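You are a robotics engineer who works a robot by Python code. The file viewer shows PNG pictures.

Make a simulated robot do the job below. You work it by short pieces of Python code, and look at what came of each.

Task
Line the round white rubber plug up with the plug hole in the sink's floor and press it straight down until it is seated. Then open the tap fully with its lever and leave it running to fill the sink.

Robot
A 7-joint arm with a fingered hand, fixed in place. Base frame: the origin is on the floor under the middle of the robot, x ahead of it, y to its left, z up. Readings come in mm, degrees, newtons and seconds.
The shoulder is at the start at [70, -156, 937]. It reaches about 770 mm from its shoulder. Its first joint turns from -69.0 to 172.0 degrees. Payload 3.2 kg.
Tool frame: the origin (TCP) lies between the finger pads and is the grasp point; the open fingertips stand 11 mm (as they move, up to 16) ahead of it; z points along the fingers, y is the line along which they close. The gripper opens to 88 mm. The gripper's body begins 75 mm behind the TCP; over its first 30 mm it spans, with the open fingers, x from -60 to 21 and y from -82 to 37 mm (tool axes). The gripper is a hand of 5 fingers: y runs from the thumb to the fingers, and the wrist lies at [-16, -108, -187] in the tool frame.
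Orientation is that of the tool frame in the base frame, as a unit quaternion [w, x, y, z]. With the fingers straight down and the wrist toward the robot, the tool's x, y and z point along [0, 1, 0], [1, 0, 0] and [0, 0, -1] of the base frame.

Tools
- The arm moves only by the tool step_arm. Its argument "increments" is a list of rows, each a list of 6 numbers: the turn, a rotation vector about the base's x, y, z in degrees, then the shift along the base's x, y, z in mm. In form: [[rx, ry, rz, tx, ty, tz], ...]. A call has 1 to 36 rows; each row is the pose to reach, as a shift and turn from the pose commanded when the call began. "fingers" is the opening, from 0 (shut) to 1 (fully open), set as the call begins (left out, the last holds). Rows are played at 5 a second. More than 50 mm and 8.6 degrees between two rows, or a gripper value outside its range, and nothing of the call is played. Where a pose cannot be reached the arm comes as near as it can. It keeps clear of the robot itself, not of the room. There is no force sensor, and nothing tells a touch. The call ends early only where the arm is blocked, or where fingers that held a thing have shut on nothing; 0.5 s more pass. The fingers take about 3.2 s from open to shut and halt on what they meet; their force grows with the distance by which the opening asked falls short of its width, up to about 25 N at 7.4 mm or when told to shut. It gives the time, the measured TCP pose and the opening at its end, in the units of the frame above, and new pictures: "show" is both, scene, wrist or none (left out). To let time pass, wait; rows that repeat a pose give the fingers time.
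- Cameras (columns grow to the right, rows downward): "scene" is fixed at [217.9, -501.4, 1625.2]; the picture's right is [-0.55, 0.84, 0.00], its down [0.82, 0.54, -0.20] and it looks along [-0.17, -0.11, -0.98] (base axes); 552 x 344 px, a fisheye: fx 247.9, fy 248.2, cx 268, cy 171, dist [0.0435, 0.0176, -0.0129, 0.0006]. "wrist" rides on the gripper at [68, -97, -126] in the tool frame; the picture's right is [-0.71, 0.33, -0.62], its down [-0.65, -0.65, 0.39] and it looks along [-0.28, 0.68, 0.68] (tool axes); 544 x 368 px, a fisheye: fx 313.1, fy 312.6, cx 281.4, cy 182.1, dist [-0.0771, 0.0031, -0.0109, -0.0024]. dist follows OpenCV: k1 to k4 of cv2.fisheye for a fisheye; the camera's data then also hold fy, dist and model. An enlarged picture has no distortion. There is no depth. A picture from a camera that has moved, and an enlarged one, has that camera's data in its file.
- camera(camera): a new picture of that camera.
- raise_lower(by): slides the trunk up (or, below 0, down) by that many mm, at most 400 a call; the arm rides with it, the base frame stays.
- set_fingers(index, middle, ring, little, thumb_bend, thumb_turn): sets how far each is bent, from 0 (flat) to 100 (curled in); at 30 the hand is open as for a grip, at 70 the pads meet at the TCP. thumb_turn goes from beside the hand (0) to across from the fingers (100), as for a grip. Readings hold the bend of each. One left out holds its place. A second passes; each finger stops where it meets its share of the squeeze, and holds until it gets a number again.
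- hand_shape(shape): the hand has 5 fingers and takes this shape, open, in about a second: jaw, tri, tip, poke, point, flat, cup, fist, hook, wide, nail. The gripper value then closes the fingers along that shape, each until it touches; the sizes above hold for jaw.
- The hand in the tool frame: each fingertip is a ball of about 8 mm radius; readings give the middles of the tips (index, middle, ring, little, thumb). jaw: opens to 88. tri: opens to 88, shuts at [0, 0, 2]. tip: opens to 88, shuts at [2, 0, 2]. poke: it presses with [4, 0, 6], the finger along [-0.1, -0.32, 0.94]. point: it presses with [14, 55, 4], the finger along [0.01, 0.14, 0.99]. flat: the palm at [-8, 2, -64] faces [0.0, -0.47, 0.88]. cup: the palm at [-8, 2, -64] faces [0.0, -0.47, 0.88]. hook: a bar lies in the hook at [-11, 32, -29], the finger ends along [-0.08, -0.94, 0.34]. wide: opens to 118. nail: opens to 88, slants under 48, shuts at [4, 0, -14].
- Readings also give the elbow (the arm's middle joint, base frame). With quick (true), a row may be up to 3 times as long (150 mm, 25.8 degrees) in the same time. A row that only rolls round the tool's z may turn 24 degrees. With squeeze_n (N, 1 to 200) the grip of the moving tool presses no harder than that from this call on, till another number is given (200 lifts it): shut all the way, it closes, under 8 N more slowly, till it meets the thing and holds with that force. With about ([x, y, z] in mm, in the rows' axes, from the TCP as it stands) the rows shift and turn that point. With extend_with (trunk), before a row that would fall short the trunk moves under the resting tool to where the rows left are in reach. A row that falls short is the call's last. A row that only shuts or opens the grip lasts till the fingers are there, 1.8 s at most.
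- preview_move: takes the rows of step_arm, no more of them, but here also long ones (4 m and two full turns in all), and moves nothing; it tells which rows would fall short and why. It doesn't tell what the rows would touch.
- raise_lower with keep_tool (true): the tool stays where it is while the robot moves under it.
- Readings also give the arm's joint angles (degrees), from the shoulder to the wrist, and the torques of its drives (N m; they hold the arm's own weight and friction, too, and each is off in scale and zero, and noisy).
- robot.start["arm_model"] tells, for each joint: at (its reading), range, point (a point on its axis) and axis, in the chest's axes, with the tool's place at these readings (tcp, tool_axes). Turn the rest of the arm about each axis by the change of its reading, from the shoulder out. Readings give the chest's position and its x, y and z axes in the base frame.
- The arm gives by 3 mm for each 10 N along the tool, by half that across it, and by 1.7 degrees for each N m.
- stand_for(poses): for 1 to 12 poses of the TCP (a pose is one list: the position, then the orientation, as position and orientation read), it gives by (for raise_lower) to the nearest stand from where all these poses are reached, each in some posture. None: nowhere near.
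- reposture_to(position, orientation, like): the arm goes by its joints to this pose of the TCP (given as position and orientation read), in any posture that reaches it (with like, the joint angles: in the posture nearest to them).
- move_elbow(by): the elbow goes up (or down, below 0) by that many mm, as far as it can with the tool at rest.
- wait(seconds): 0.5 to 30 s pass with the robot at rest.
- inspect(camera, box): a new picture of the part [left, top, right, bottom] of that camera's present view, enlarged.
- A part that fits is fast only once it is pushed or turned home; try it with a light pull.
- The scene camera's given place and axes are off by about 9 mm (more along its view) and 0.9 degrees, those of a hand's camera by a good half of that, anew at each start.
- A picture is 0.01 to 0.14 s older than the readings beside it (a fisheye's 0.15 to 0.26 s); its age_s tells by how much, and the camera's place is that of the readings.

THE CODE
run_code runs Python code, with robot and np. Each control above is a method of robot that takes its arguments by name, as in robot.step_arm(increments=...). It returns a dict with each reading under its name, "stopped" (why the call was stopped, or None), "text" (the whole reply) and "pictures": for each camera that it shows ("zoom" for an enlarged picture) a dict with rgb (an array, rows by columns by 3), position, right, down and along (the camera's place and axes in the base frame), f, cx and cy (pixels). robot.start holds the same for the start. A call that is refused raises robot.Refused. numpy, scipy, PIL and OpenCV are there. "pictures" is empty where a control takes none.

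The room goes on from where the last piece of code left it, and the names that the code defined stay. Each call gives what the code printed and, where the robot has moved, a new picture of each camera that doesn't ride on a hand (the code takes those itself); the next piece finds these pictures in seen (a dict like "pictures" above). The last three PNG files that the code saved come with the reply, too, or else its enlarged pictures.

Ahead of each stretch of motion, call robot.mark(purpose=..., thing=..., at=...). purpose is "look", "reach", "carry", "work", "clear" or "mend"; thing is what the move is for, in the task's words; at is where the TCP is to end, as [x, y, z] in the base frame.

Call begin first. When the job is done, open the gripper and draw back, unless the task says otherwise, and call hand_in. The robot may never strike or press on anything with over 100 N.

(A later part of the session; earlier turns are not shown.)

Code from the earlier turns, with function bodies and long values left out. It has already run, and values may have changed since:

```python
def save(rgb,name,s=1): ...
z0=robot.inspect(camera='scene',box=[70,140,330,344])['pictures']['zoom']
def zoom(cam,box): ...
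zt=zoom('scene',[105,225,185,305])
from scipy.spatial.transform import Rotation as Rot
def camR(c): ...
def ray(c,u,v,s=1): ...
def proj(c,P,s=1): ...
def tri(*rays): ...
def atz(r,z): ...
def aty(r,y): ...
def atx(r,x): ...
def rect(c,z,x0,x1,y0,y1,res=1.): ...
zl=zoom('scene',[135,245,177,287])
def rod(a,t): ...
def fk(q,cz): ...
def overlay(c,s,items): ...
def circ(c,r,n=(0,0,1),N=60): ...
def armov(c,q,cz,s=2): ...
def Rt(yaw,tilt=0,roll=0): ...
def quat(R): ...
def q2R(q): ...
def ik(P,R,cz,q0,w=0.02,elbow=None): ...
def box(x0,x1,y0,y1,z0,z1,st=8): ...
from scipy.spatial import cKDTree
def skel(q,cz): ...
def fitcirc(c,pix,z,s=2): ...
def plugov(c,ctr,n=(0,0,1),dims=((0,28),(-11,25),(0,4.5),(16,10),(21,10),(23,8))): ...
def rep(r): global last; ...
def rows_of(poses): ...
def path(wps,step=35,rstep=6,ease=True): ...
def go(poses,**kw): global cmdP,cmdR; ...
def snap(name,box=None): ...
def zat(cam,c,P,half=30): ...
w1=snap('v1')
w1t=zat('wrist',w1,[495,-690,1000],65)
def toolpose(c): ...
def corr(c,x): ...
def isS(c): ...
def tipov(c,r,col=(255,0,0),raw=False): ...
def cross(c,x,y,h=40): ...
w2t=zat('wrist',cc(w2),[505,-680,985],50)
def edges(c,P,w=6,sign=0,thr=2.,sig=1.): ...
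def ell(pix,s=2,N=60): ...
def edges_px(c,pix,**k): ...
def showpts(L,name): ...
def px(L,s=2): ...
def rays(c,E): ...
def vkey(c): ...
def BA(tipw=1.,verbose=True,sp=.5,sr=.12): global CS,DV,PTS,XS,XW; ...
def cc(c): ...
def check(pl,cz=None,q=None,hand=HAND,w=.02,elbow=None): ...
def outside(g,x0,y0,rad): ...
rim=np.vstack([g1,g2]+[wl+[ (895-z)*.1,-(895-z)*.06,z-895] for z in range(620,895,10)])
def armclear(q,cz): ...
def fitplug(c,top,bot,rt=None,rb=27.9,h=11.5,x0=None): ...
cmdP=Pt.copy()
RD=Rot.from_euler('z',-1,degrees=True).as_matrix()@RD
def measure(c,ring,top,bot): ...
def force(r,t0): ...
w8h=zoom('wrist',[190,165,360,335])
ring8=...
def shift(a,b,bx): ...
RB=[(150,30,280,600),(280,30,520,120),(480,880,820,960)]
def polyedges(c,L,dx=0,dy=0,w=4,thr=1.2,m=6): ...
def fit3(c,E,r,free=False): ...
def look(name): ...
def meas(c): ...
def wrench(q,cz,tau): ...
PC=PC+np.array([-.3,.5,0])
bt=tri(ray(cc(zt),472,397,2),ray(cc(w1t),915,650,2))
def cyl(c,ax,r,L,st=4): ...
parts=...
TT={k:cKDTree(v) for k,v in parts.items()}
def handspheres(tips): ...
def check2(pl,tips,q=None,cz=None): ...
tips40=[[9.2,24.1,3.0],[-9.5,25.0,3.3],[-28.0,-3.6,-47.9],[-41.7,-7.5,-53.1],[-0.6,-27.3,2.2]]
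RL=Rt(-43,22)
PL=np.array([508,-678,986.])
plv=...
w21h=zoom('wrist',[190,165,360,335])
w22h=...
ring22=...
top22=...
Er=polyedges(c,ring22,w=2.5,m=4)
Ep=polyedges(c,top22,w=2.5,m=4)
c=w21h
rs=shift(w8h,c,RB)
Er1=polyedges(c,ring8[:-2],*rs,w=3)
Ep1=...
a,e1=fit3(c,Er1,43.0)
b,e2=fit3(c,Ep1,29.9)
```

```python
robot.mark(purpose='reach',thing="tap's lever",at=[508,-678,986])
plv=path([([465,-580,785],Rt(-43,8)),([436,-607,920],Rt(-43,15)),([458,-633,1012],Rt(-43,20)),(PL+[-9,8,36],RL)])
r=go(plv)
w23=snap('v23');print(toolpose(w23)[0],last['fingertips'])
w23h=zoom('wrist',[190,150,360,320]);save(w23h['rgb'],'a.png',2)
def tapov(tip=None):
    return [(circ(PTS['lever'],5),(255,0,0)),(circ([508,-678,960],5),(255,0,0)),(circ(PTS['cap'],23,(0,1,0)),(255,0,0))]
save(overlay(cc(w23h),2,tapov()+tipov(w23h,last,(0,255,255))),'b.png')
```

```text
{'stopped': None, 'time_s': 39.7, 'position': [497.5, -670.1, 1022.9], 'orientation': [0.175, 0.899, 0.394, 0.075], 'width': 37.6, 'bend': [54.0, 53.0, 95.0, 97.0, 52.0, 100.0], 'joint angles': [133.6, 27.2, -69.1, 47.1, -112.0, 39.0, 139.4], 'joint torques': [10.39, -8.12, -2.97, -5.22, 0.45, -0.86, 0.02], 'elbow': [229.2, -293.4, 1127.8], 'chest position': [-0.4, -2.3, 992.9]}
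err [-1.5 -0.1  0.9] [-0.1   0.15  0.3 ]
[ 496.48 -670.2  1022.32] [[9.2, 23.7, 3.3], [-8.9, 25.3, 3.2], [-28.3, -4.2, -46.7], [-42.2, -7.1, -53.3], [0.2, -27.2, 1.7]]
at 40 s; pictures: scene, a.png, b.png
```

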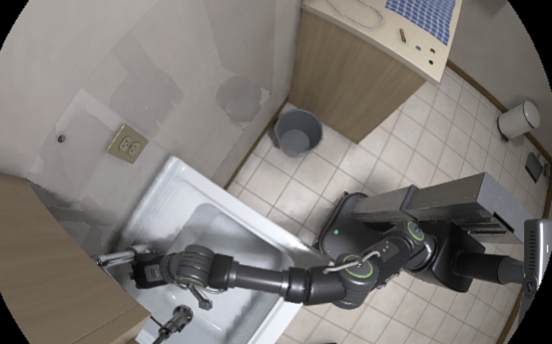

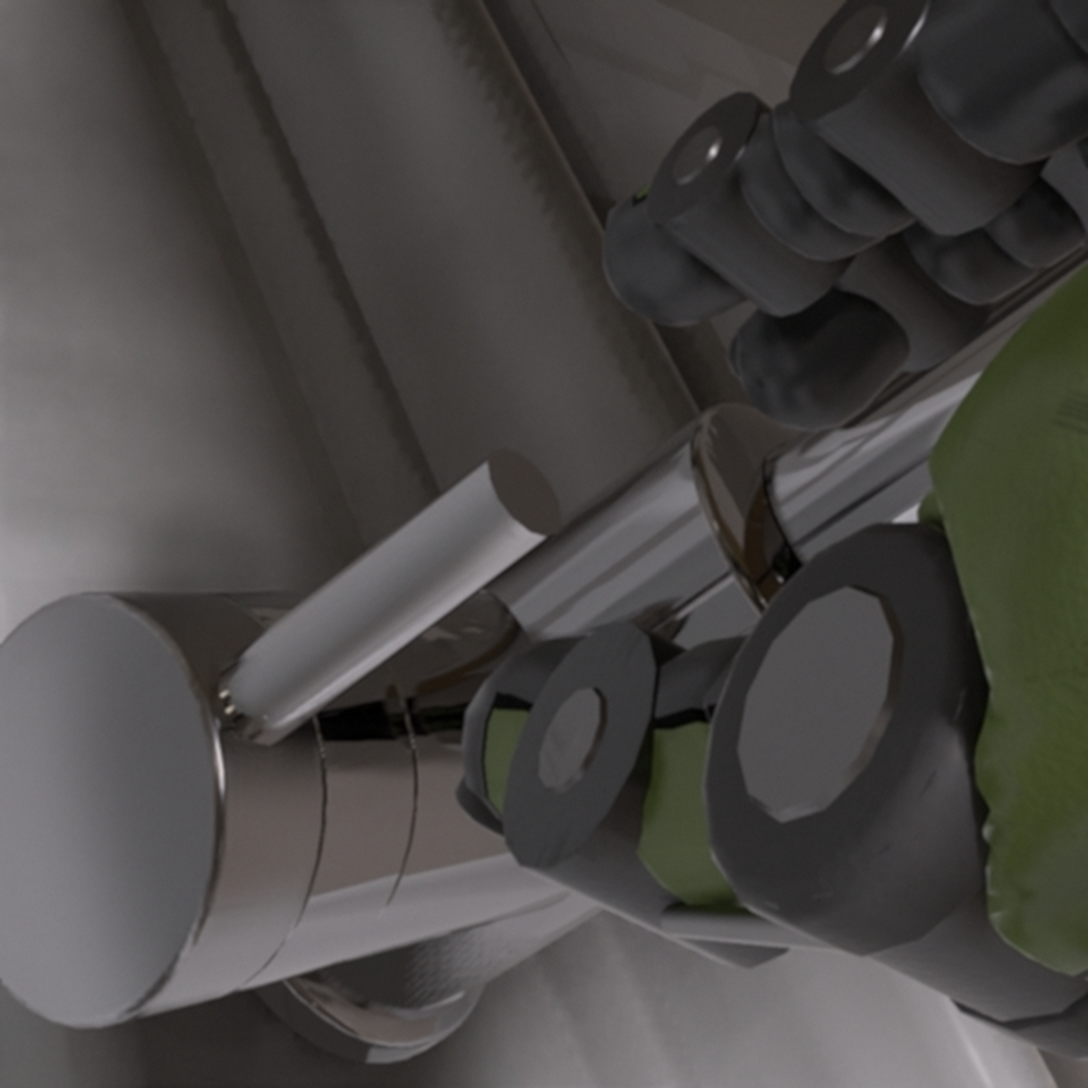

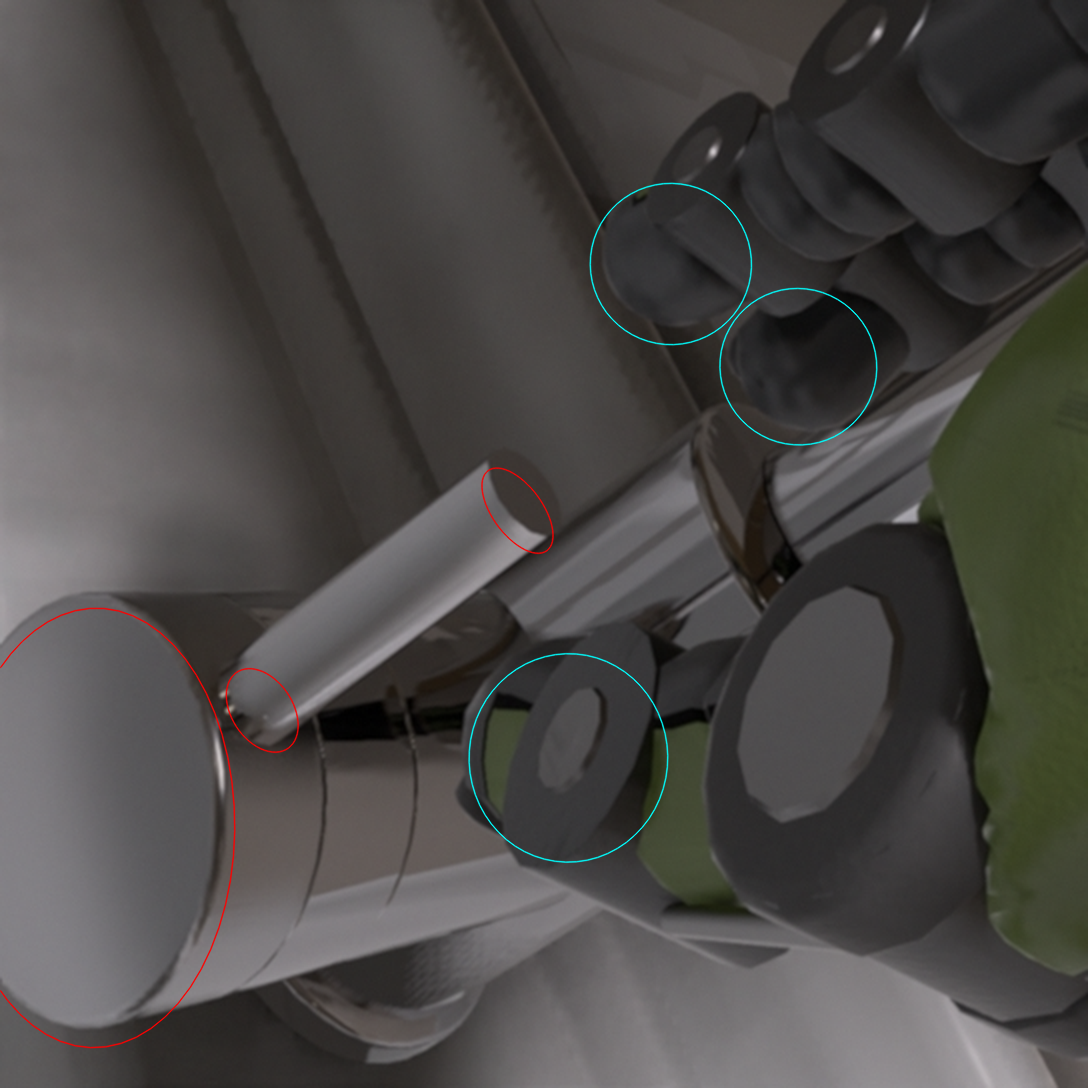

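```python
PIN=tri(ray(cc(w23h),523,494,2),ray(cc(w1t),556,475,2),ray(cc(w2t),551,130,2),ray(cc(zl),456,712,2));print(PIN);PIN=PIN[0]
fw=np.array([np.cos(np.radians(-43)),np.sin(np.radians(-43)),0]);off=np.array([2.,.3,-.5])
B=np.array([PIN[0]+.5,PIN[1],984.])+off
r=go([(B-6*fw+[0,0,24],RL),(B-4*fw+[0,0,11],RL),(B-4*fw+[0,0,3],RL),(B-5*fw,RL)])
tau1=np.array(last['joint torques'])
w24h=zoom('wrist',[200,140,370,310]);save(w24h['rgb'],'a.png',2);print(toolpose(w24h)[0])
robot.mark(purpose='work',thing="tap's lever",at=[float(x) for x in B-16*fw])
r=go([(B-d*fw,RL) for d in (9,12,14,16)])
print('F',force(last,tau1))
w25h=zoom('wrist',[200,140,370,310]);save(w25h['rgb'],'b.png',2);print(toolpose(w25h)[0])
save(overlay(cc(w25h),2,tapov()+tipov(w25h,last,(0,255,255))),'c.png')
```

```text
(array([ 508.74, -678.11, 1000.96]), array([1.17, 0.67, 0.46, 0.92]))
{'stopped': None, 'time_s': 41.0, 'position': [505.8, -675.7, 983.0], 'orientation': [0.177, 0.899, 0.394, 0.075], 'width': 37.6, 'bend': [54.0, 53.0, 95.0, 97.0, 52.0, 100.0], 'joint angles': [130.6, 28.4, -65.0, 49.0, -108.7, 34.3, 134.8], 'joint torques': [10.76, -7.48, -3.19, -5.3, 0.4, -0.74, 0.02], 'elbow': [237.8, -296.4, 1120.0], 'chest position': [-0.3, -2.5, 992.9]}
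err [-1.79 -1.3  -0.5 ] [-0.3   0.06  0.28]
[ 506.31 -674.59  981.89]
{'stopped': None, 'time_s': 42.3, 'position': [499.4, -668.7, 982.6], 'orientation': [0.177, 0.899, 0.394, 0.075], 'width': 38.3, 'bend': [53.0, 53.0, 95.0, 97.0, 52.0, 100.0], 'joint angles': [133.4, 26.2, -64.5, 54.4, -107.7, 33.0, 131.2], 'joint torques': [9.8, -7.04, -3.46, -5.69, 0.32, -0.66, 0.07], 'elbow': [231.0, -289.0, 1129.6], 'chest position': [-0.2, -2.4, 992.9]}
err [-0.14 -1.8  -0.9 ] [-0.3   0.06  0.28]
F [ 0.01 -0.07  0.13]
[ 499.25 -668.35  984.26]
at 42 s; pictures: scene, a.png, b.png, c.png
```

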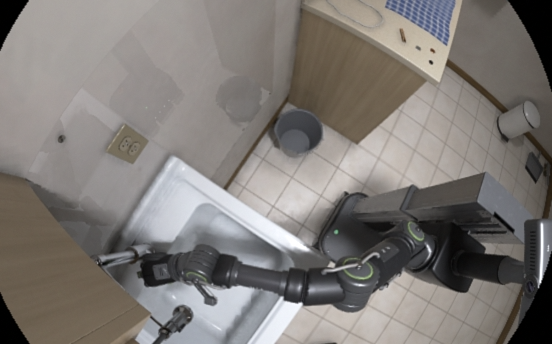

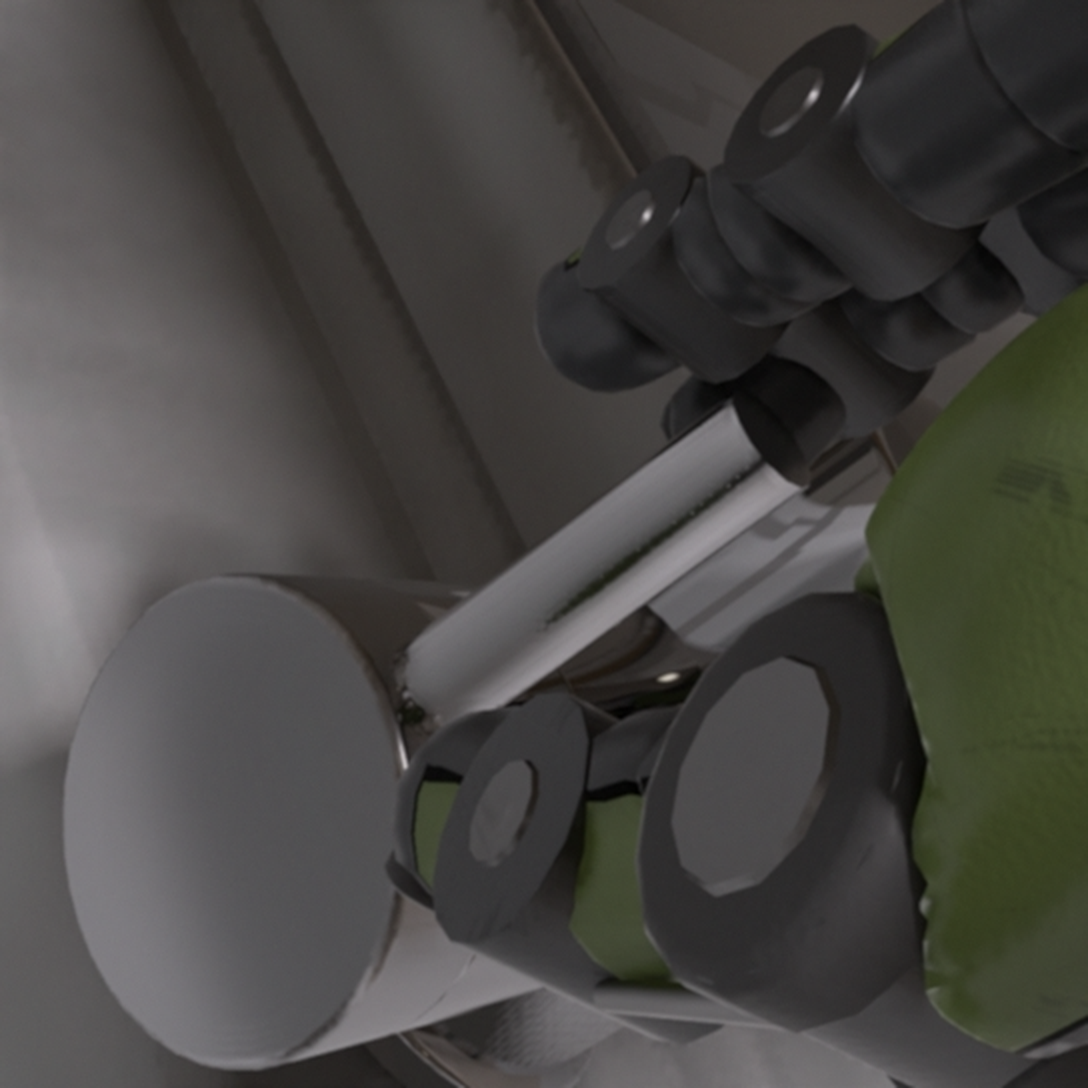

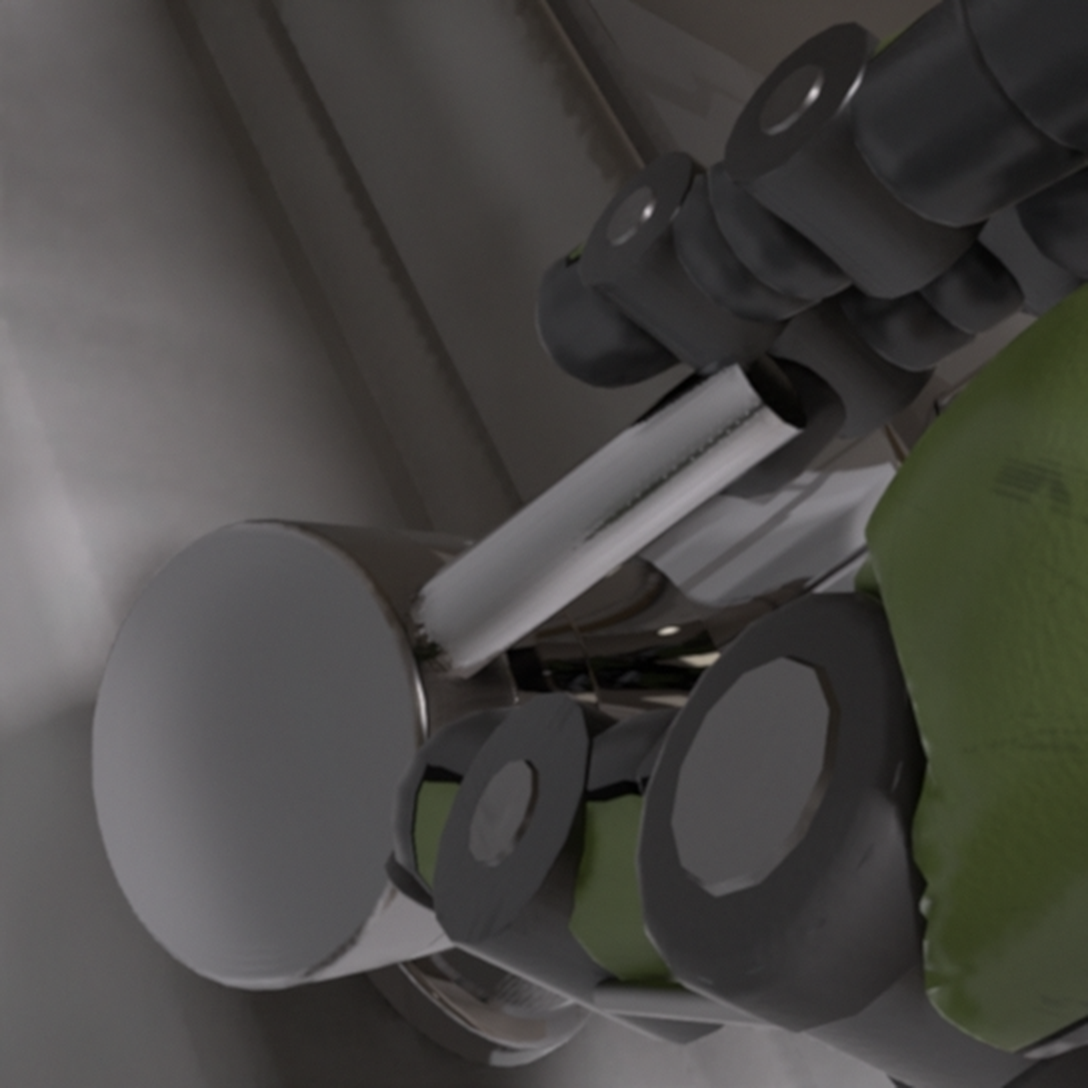

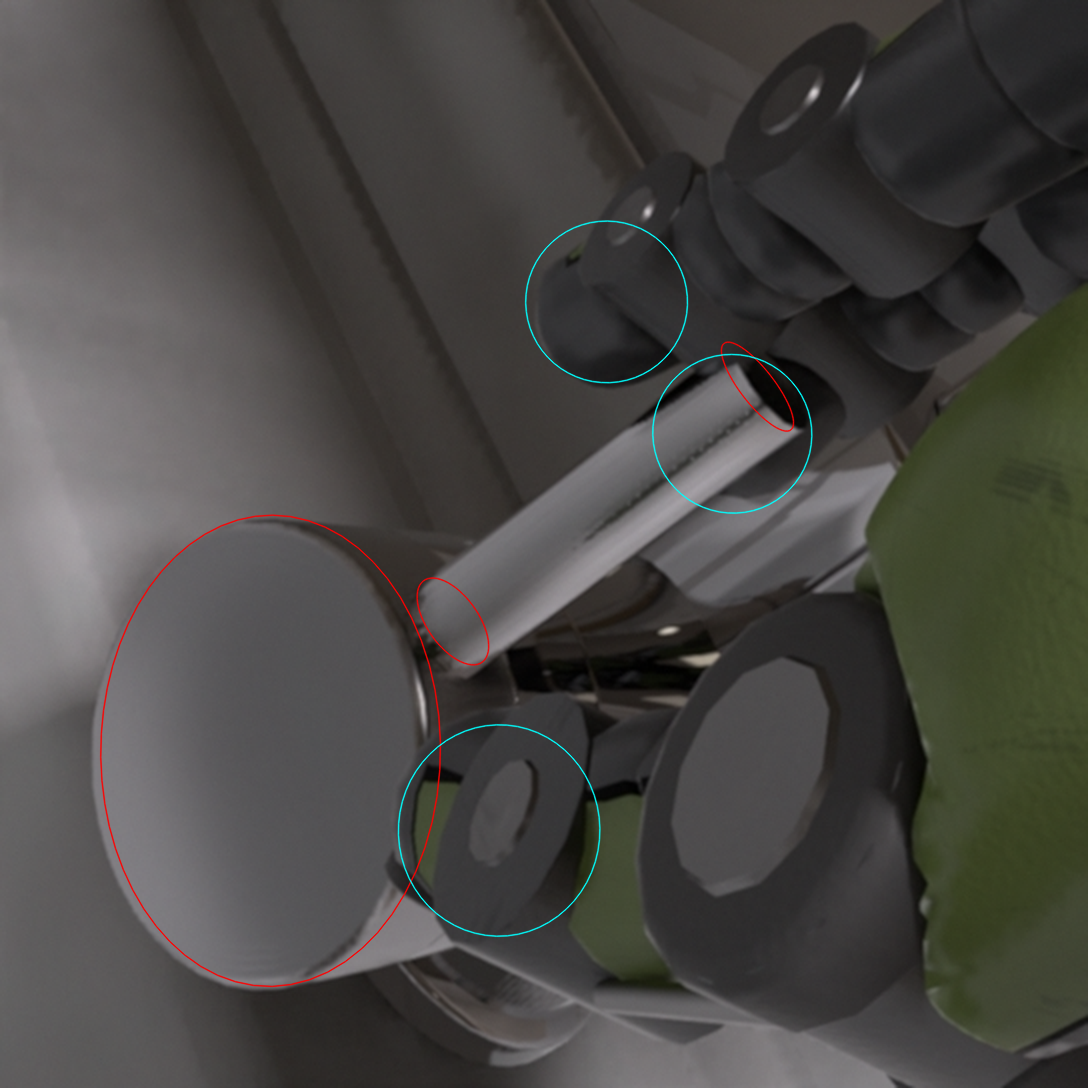

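```python
r=go([(B-16*fw+np.array([-2.5,1,0]),RL),(B-16*fw+np.array([-5,2,0]),RL)])
print('F',force(last,tau1))
w26h=zoom('wrist',[200,140,370,310]);save(w26h['rgb'],'a.png',2);print(toolpose(w26h)[0])
HUB=np.array([507,-678,938.])
def tapov2(ax=0,ay=0):
    R=Rot.from_euler('yx',[ay,-ax],degrees=True).as_matrix();f=lambda P:(P-HUB)@R.T+HUB
    return [(f(circ(PIN,5)),(255,0,0)),(f(circ([508,-678,960],5)),(255,0,0)),(f(circ(PTS['cap'],23,(0,1,0))),(255,0,0)),(circ(PTS['cap']-[0,29,0],23,(0,1,0)),(0,255,0))]
save(overlay(cc(w26h),2,tapov2()+[([PIN,PIN+[-10,0,0]],(255,255,0)),([PIN,PIN+[0,10,0]],(0,255,255))]),'b.png')
s26=zoom('scene',[110,220,234,344]);save(s26['rgb'],'c.png',2)
```

```text
{'stopped': None, 'time_s': 43.0, 'position': [495.0, -665.5, 981.8], 'orientation': [0.177, 0.899, 0.394, 0.075], 'width': 38.2, 'bend': [53.0, 53.0, 95.0, 97.0, 52.0, 100.0], 'joint angles': [134.8, 25.3, -64.3, 56.9, -107.1, 32.4, 129.1], 'joint torques': [9.71, -7.39, -3.77, -5.32, 0.19, -0.55, 0.05], 'elbow': [230.1, -285.3, 1136.9], 'chest position': [-0.2, -2.3, 992.9]}
err [ 0.46 -0.6  -1.7 ] [-0.3   0.06  0.28]
F [ 1.74 -1.33 -0.19]
[ 494.48 -667.18  981.8 ]
at 43 s; pictures: scene, a.png, b.png, c.png
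```

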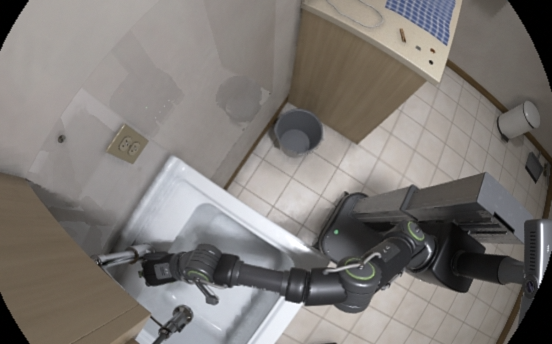

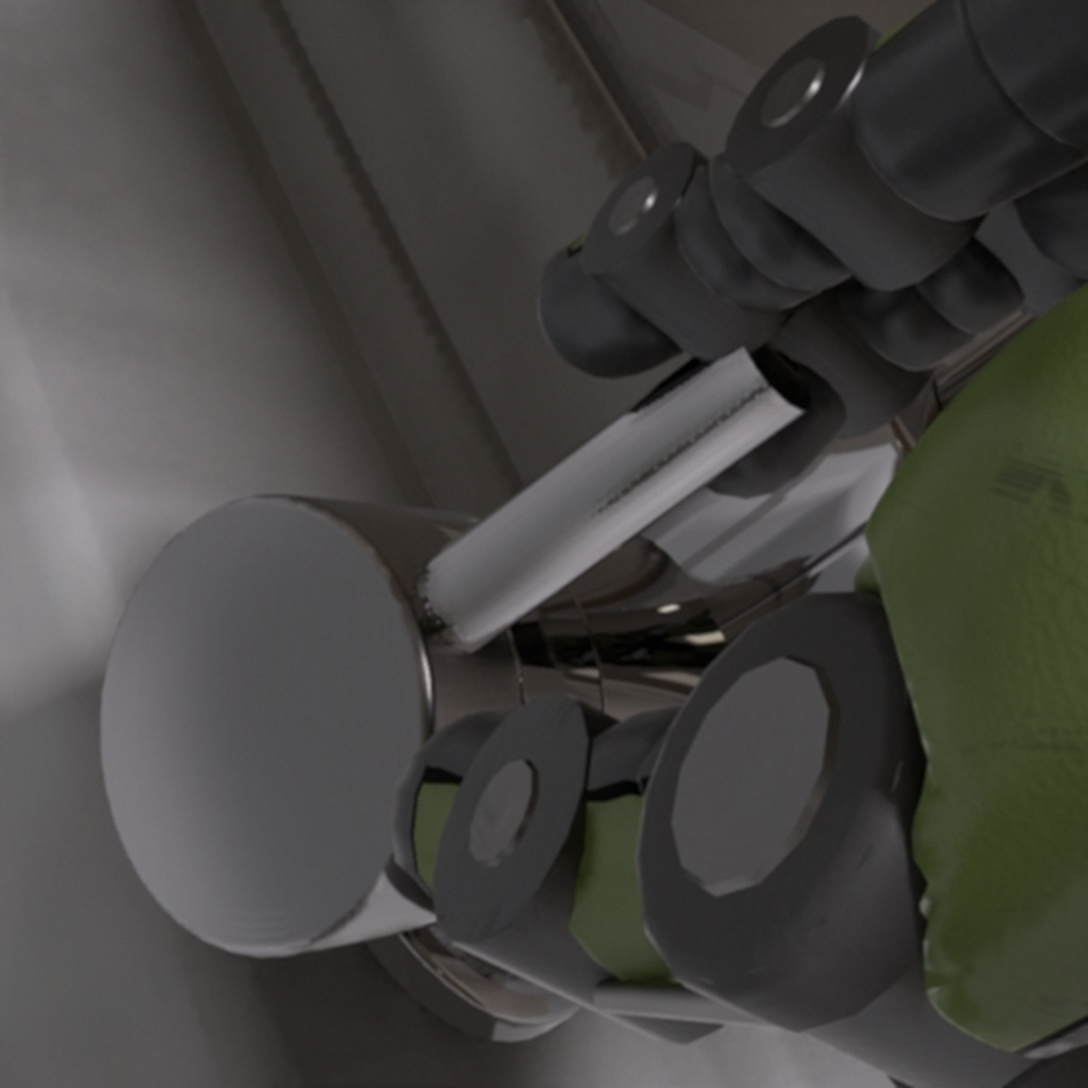

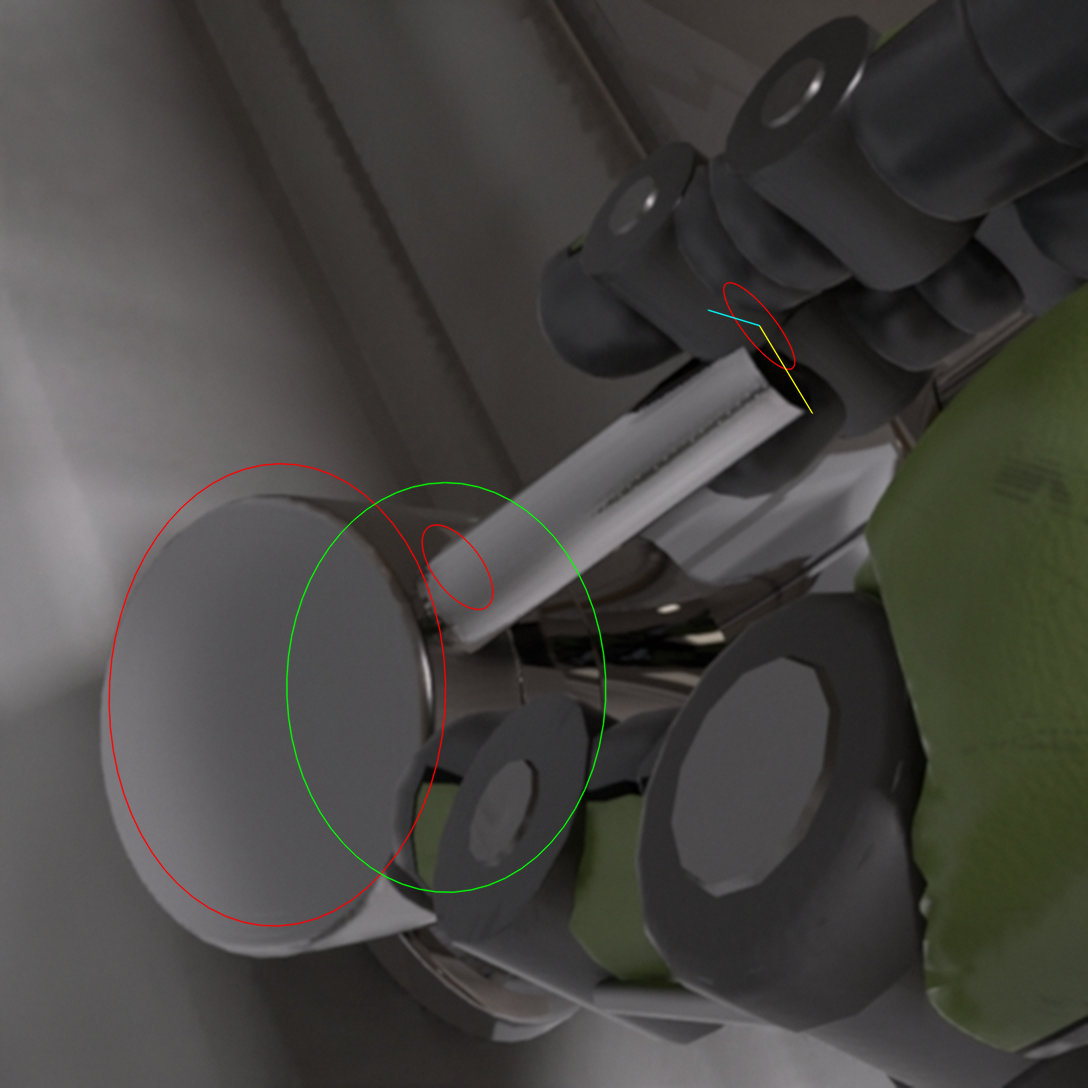

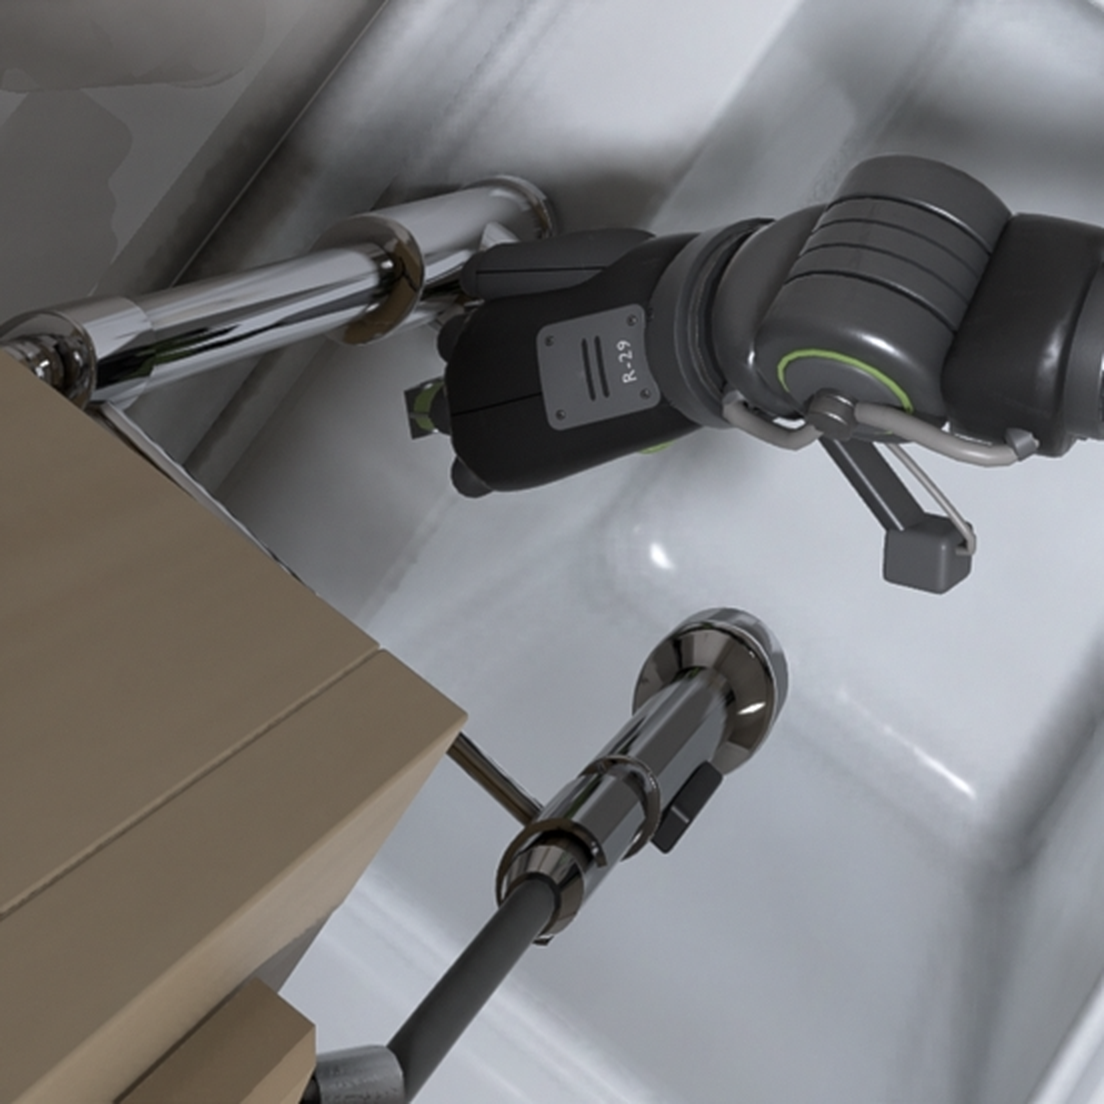

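```python
p0=cmdP.copy()
r=go([(p0-2*fw,RL),(p0-4*fw,RL)])
print('F',force(last,tau1))
w27h=zoom('wrist',[200,140,370,310]);save(w27h['rgb'],'a.png',2);print(toolpose(w27h)[0])
for a,b in ((w25h,w26h),(w26h,w27h)):
    print('cap',shift(a,b,[(70,480,400,700),(70,700,330,1000)]),'pin',shift(a,b,[(690,385,800,470)]),'bg',shift(a,b,[(130,0,620,130),(250,130,520,400)]),'base',shift(a,b,[(400,970,560,1075)]))
save(overlay(cc(w27h),2,tapov2()+[([PIN,PIN+[-10,0,0]],(255,255,0)),([PIN,PIN+[0,10,0]],(0,255,255))]),'b.png')
```

```text
{'stopped': None, 'time_s': 43.8, 'position': [490.1, -663.7, 983.5], 'orientation': [0.176, 0.899, 0.394, 0.074], 'width': 37.1, 'bend': [53.0, 51.0, 95.0, 97.0, 52.0, 100.0], 'joint angles': [136.0, 24.5, -64.2, 59.0, -106.7, 32.0, 127.6], 'joint torques': [9.54, -7.16, -3.44, -5.06, 0.22, -0.32, 0.05], 'elbow': [228.8, -281.9, 1142.2], 'chest position': [-0.1, -2.6, 992.9]}
err [-1.52 -1.53  0.  ] [-0.25  0.21  0.27]
F [ 1.57 -2.11  0.49]
[ 491.84 -664.17  982.45]
cap [  7.86 -30.56] pin [  3.8  -20.04] bg [ 7.86 -1.03] base [  2.62 -24.73]
cap [ -2.41 -54.99] pin [-3.27 -7.09] bg [ 1.33 -6.89] base [ -7.97 -41.42]
at 44 s; pictures: scene, a.png, b.png
```

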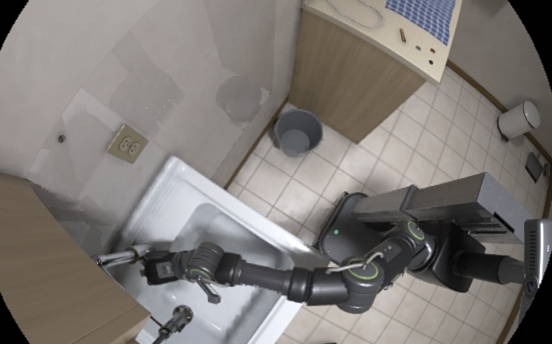

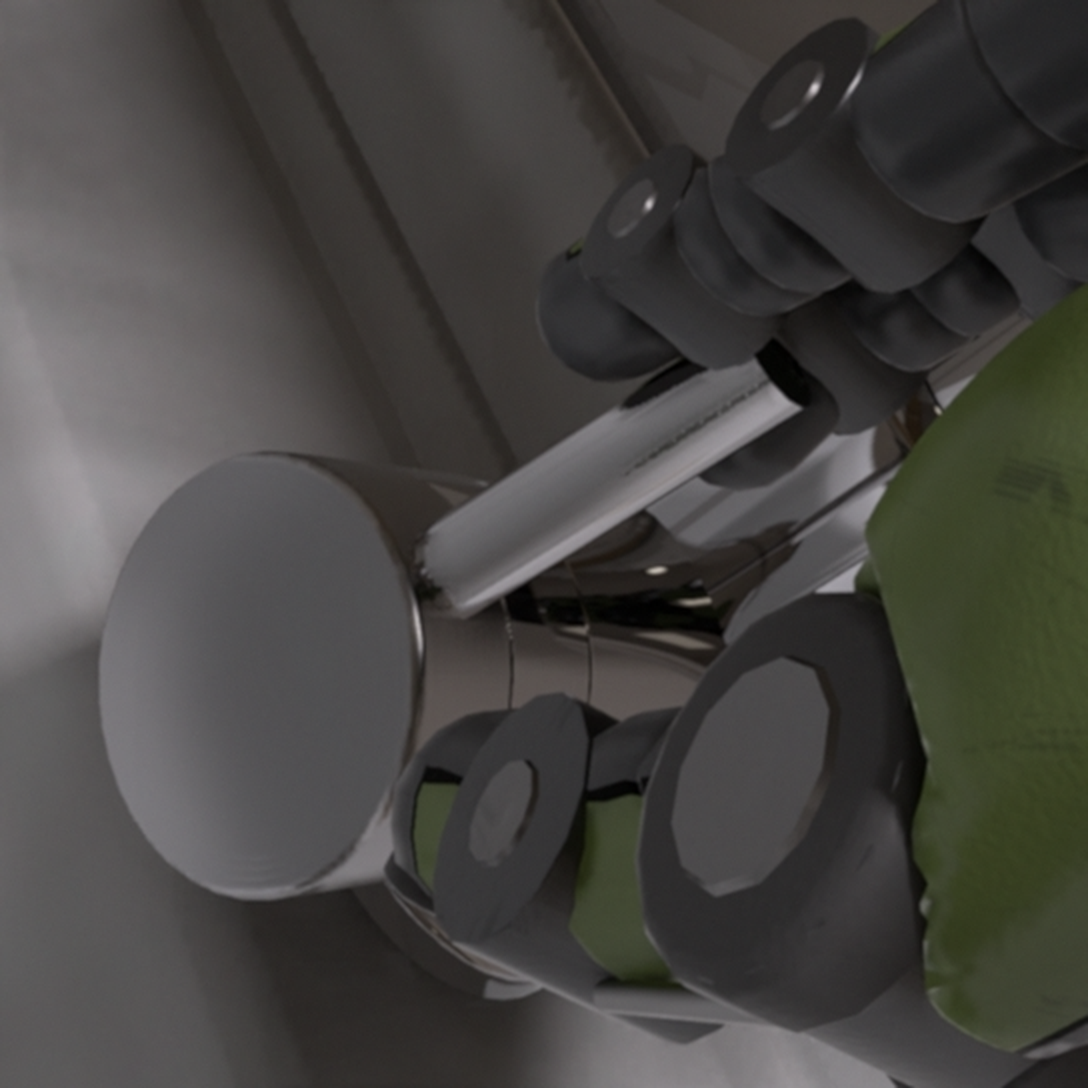

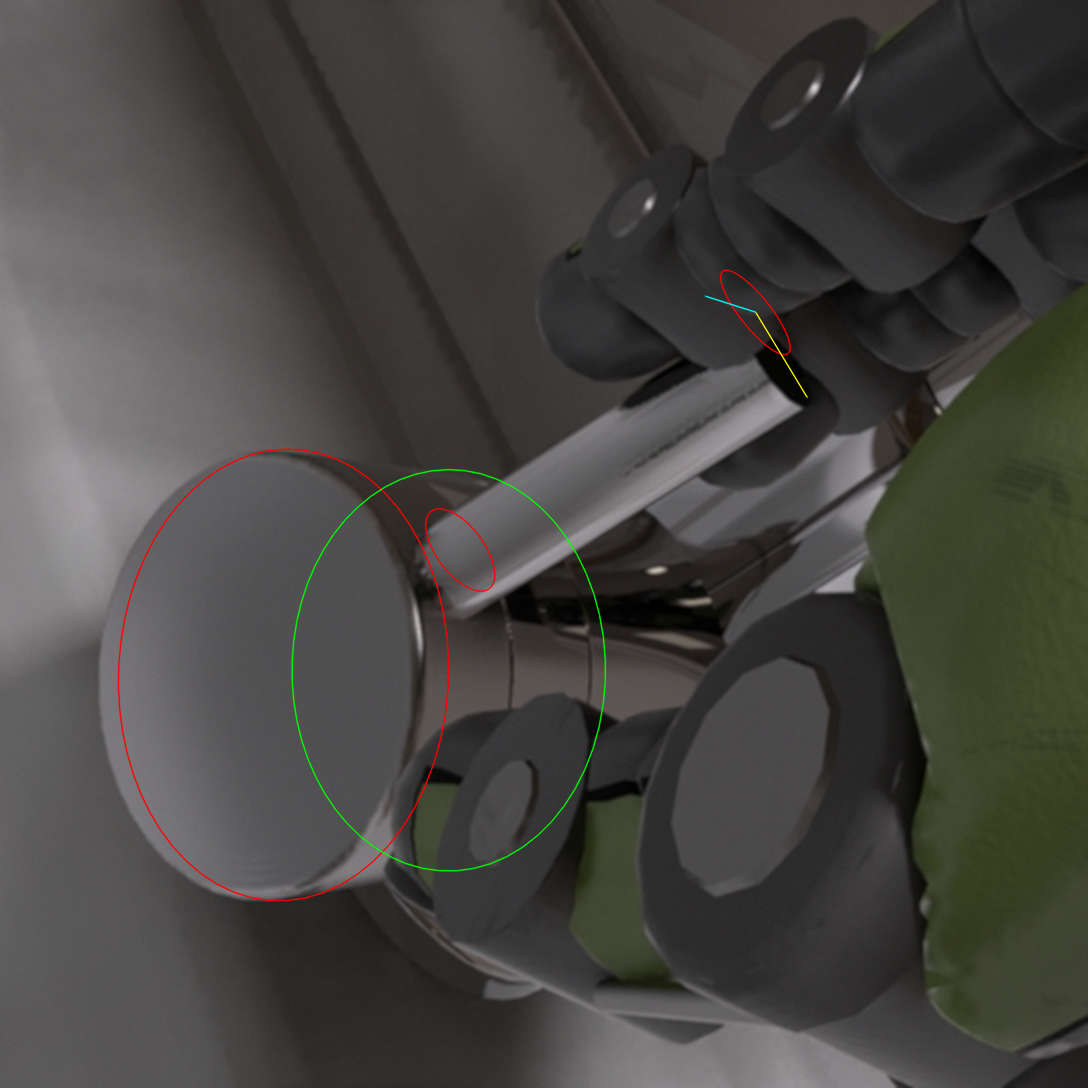

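```python
IDX=np.array([9.2,24.5,3.3]);ball0=cmdP+RL@IDX;print(ball0)
HUBc=HUB+np.array([.5,1.5,.5])
def arc(phi,r=51.,y=2.):
    a=np.radians(phi);return HUBc+[-r*np.sin(a),y,r*np.cos(a)]-RL@IDX
print(arc(-9),cmdP)
check2([(arc(a),RL) for a in (0,20,40,60,80)],last['fingertips'])
robot.mark(purpose='work',thing="tap's lever",at=[float(x) for x in arc(12)])
r=go([(arc(a),RL) for a in (-5,1,7,12)])
print('F',force(last,tau1))
w28h=zoom('wrist',[200,120,370,290]);print(toolpose(w28h)[0])
save(overlay(cc(w28h),2,tapov2(0,-27)),'a.png')
s28=zoom('scene',[130,220,254,344]);save(s28['rgb'],'b.png',2)
w28=snap('v28');save(w28['rgb'],'c.png',2.5)
```

```text
[ 515.41 -671.78  989.62]
[ 491.69 -664.89  982.75] [ 491.62 -662.17  983.5 ]
[ 484. -665.  983.] [ 137.   25.  -64.   60. -107.   32.  127.] 0.0 arm 135 {'body': 32, 'hub': 21, 'pin': -7, 'spray': 66, 'rim': 86}
[ 466. -665.  980.] [ 141.   24.  -64.   65. -105.   31.  121.] 0.0 arm 140 {'body': 36, 'hub': 21, 'pin': 3, 'spray': 79, 'rim': 83}
[ 451. -665.  971.] [ 144.   25.  -63.   69. -104.   30.  115.] 0.0 arm 145 {'body': 43, 'hub': 20, 'pin': 18, 'spray': 88, 'rim': 76}
[ 440. -665.  958.] [ 147.   26.  -62.   73. -101.   27.  109.] 0.0 arm 145 {'body': 50, 'hub': 19, 'pin': 30, 'spray': 96, 'rim': 64}
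[ 433. -665.  941.] [149.  27. -61.  75. -99.  25. 103.] 0.0 arm 127 {'body': 54, 'hub': 18, 'pin': 36, 'spray': 100, 'rim': 52}
{'stopped': None, 'time_s': 45.2, 'position': [473.2, -667.0, 981.5], 'orientation': [0.176, 0.899, 0.394, 0.074], 'width': 37.9, 'bend': [52.0, 55.0, 95.0, 97.0, 52.0, 100.0], 'joint angles': [140.5, 25.0, -63.4, 63.0, -107.4, 30.8, 123.1], 'joint torques': [8.99, -8.32, -3.79, -5.61, 0.18, -0.54, 0.06], 'elbow': [214.9, -287.3, 1147.3], 'chest position': [-0.0, -2.5, 993.3]}
err [ 0.1  -2.11 -0.77] [-0.25  0.21  0.27]
F [ 1.52 -1.59 -0.56]
[ 473.22 -666.38  981.24]
at 45 s; pictures: scene, a.png, b.png, c.png
```

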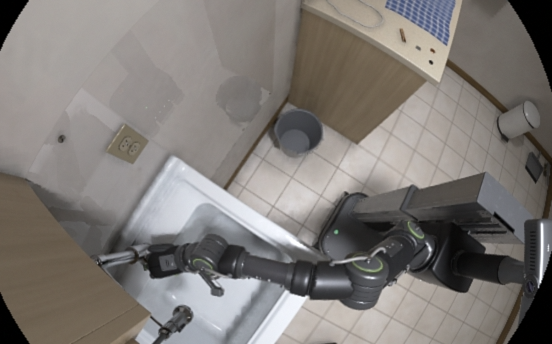

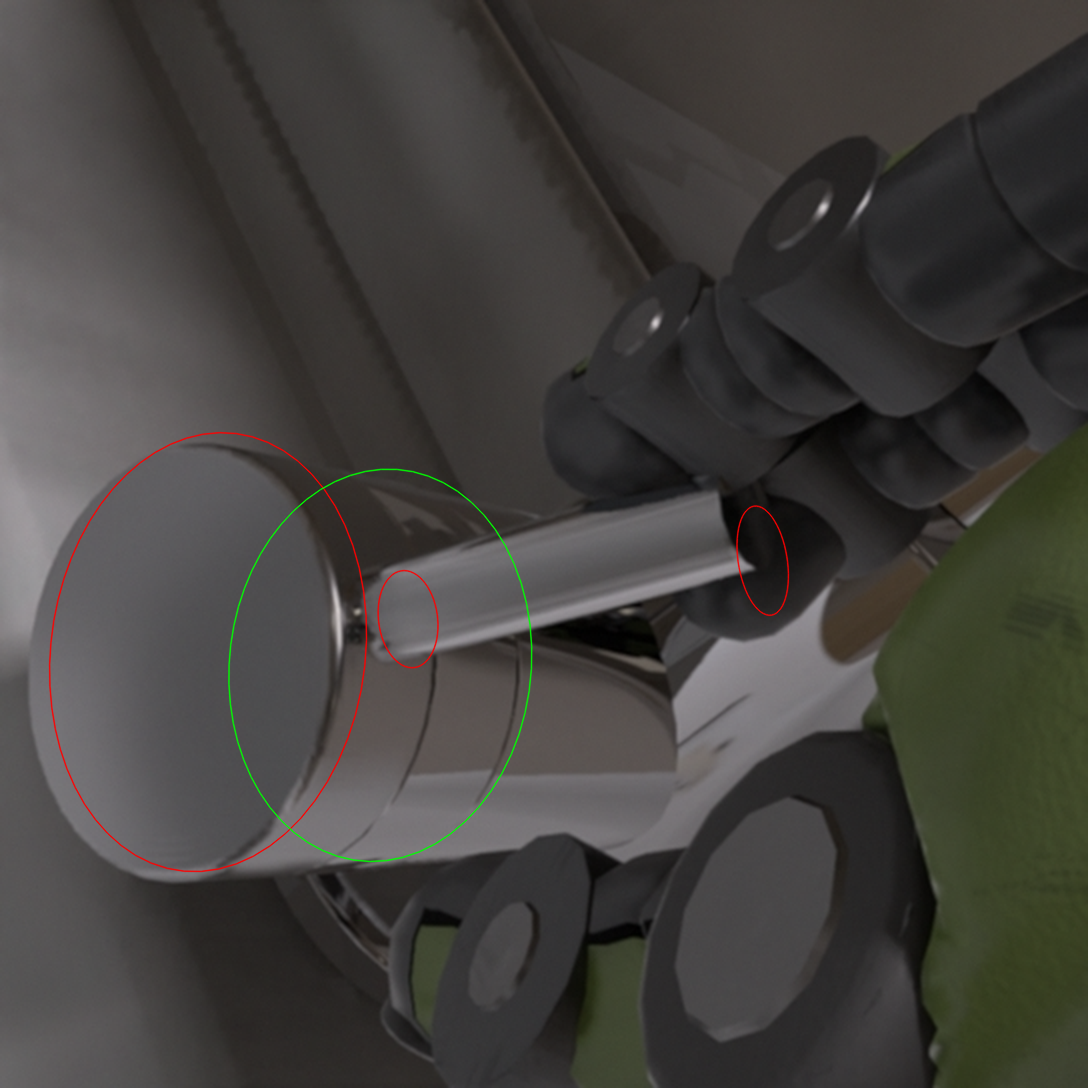

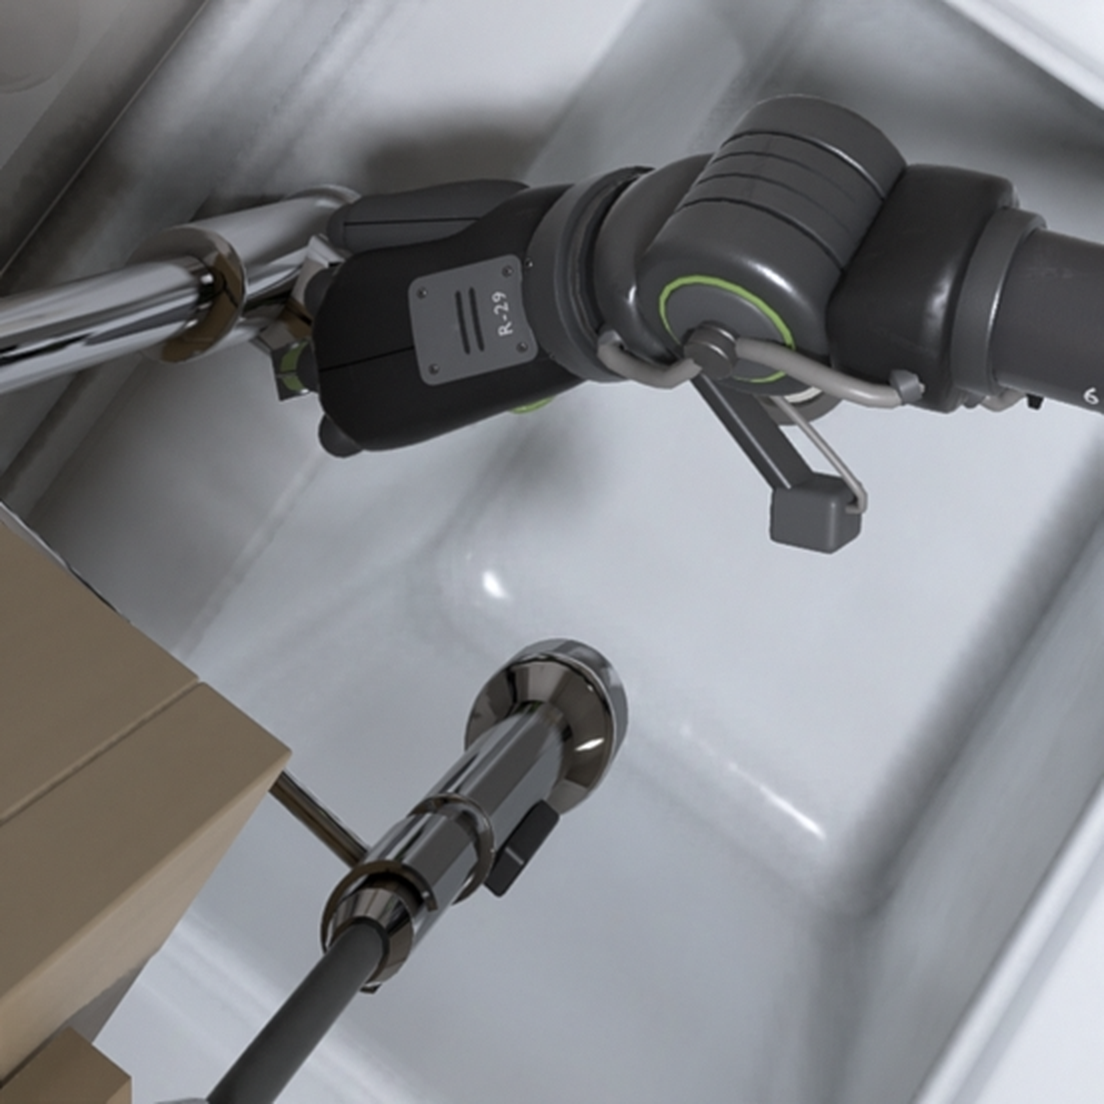

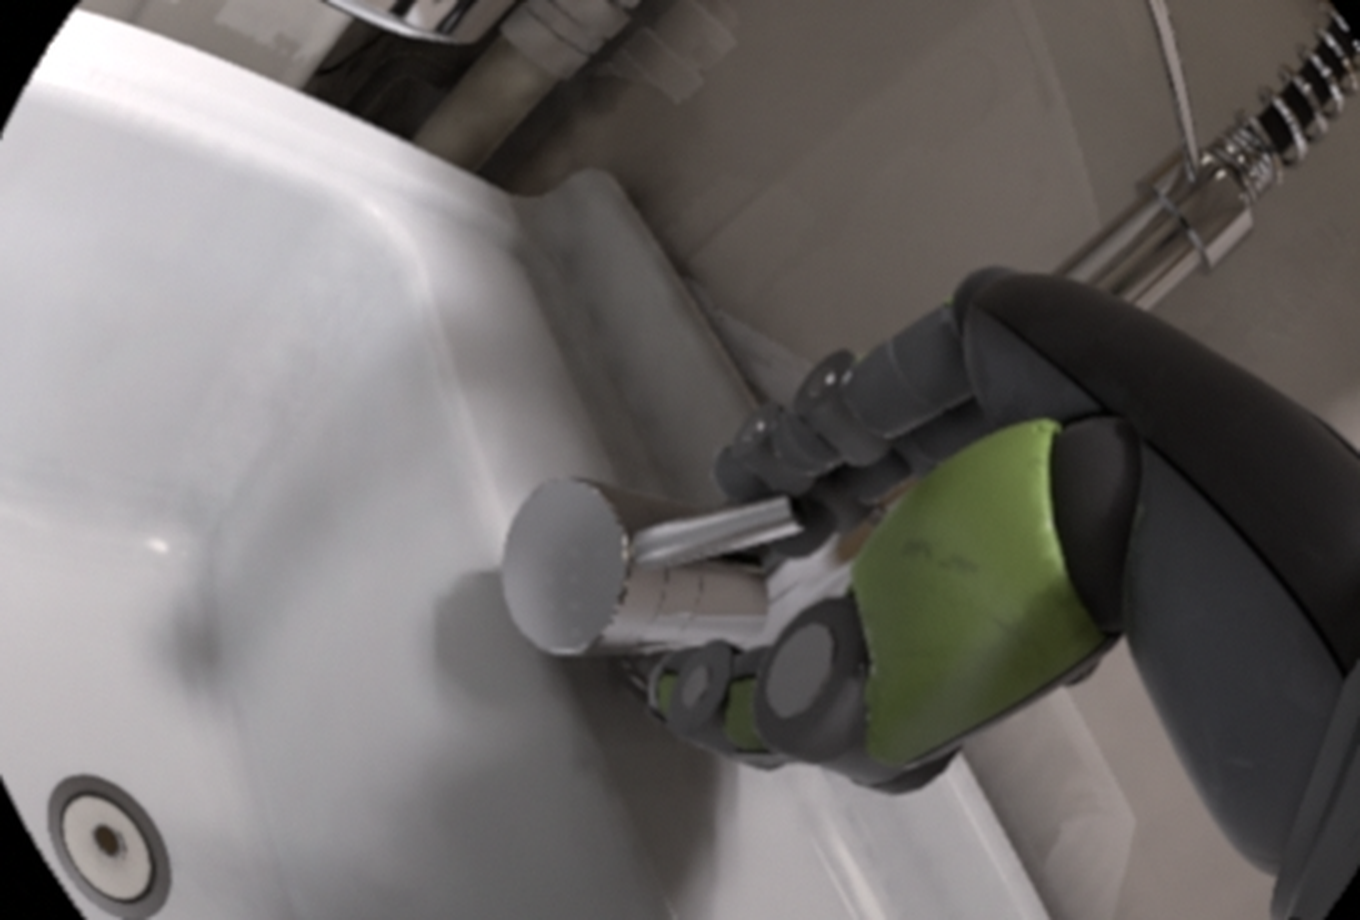

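```python
p0=cmdP.copy()
r=go([(p0+[0,3,0],RL),(p0+[0,6,0],RL)])
print('F',force(last,tau1),last['fingertips'])
w29h=zoom('wrist',[200,120,370,290]);print(toolpose(w29h)[0])
save(overlay(cc(w29h),2,tapov2(0,-24)),'a.png')
s29=zoom('scene',[130,220,254,344]);save(s29['rgb'],'b.png',2)
```

```text
{'stopped': None, 'time_s': 46.1, 'position': [473.3, -661.1, 982.4], 'orientation': [0.178, 0.899, 0.393, 0.075], 'width': 38.0, 'bend': [53.0, 53.0, 95.0, 97.0, 52.0, 100.0], 'joint angles': [141.2, 23.6, -63.1, 65.2, -106.9, 30.1, 122.2], 'joint torques': [9.38, -8.94, -2.59, -5.85, 0.29, -0.2, 0.08], 'elbow': [215.2, -277.8, 1153.9], 'chest position': [-0.3, -2.7, 993.4]}
err [ 0.2  -2.21  0.13] [-0.4  -0.    0.17]
F [ 0.03 -2.9  -0.36] [[10.4, 25.6, 3.0], [-9.2, 27.6, 3.7], [-28.3, -4.2, -46.7], [-42.3, -5.8, -53.2], [0.2, -27.2, 1.7]]
[ 473.18 -660.57  981.23]
at 48 s; pictures: scene, a.png, b.png
```

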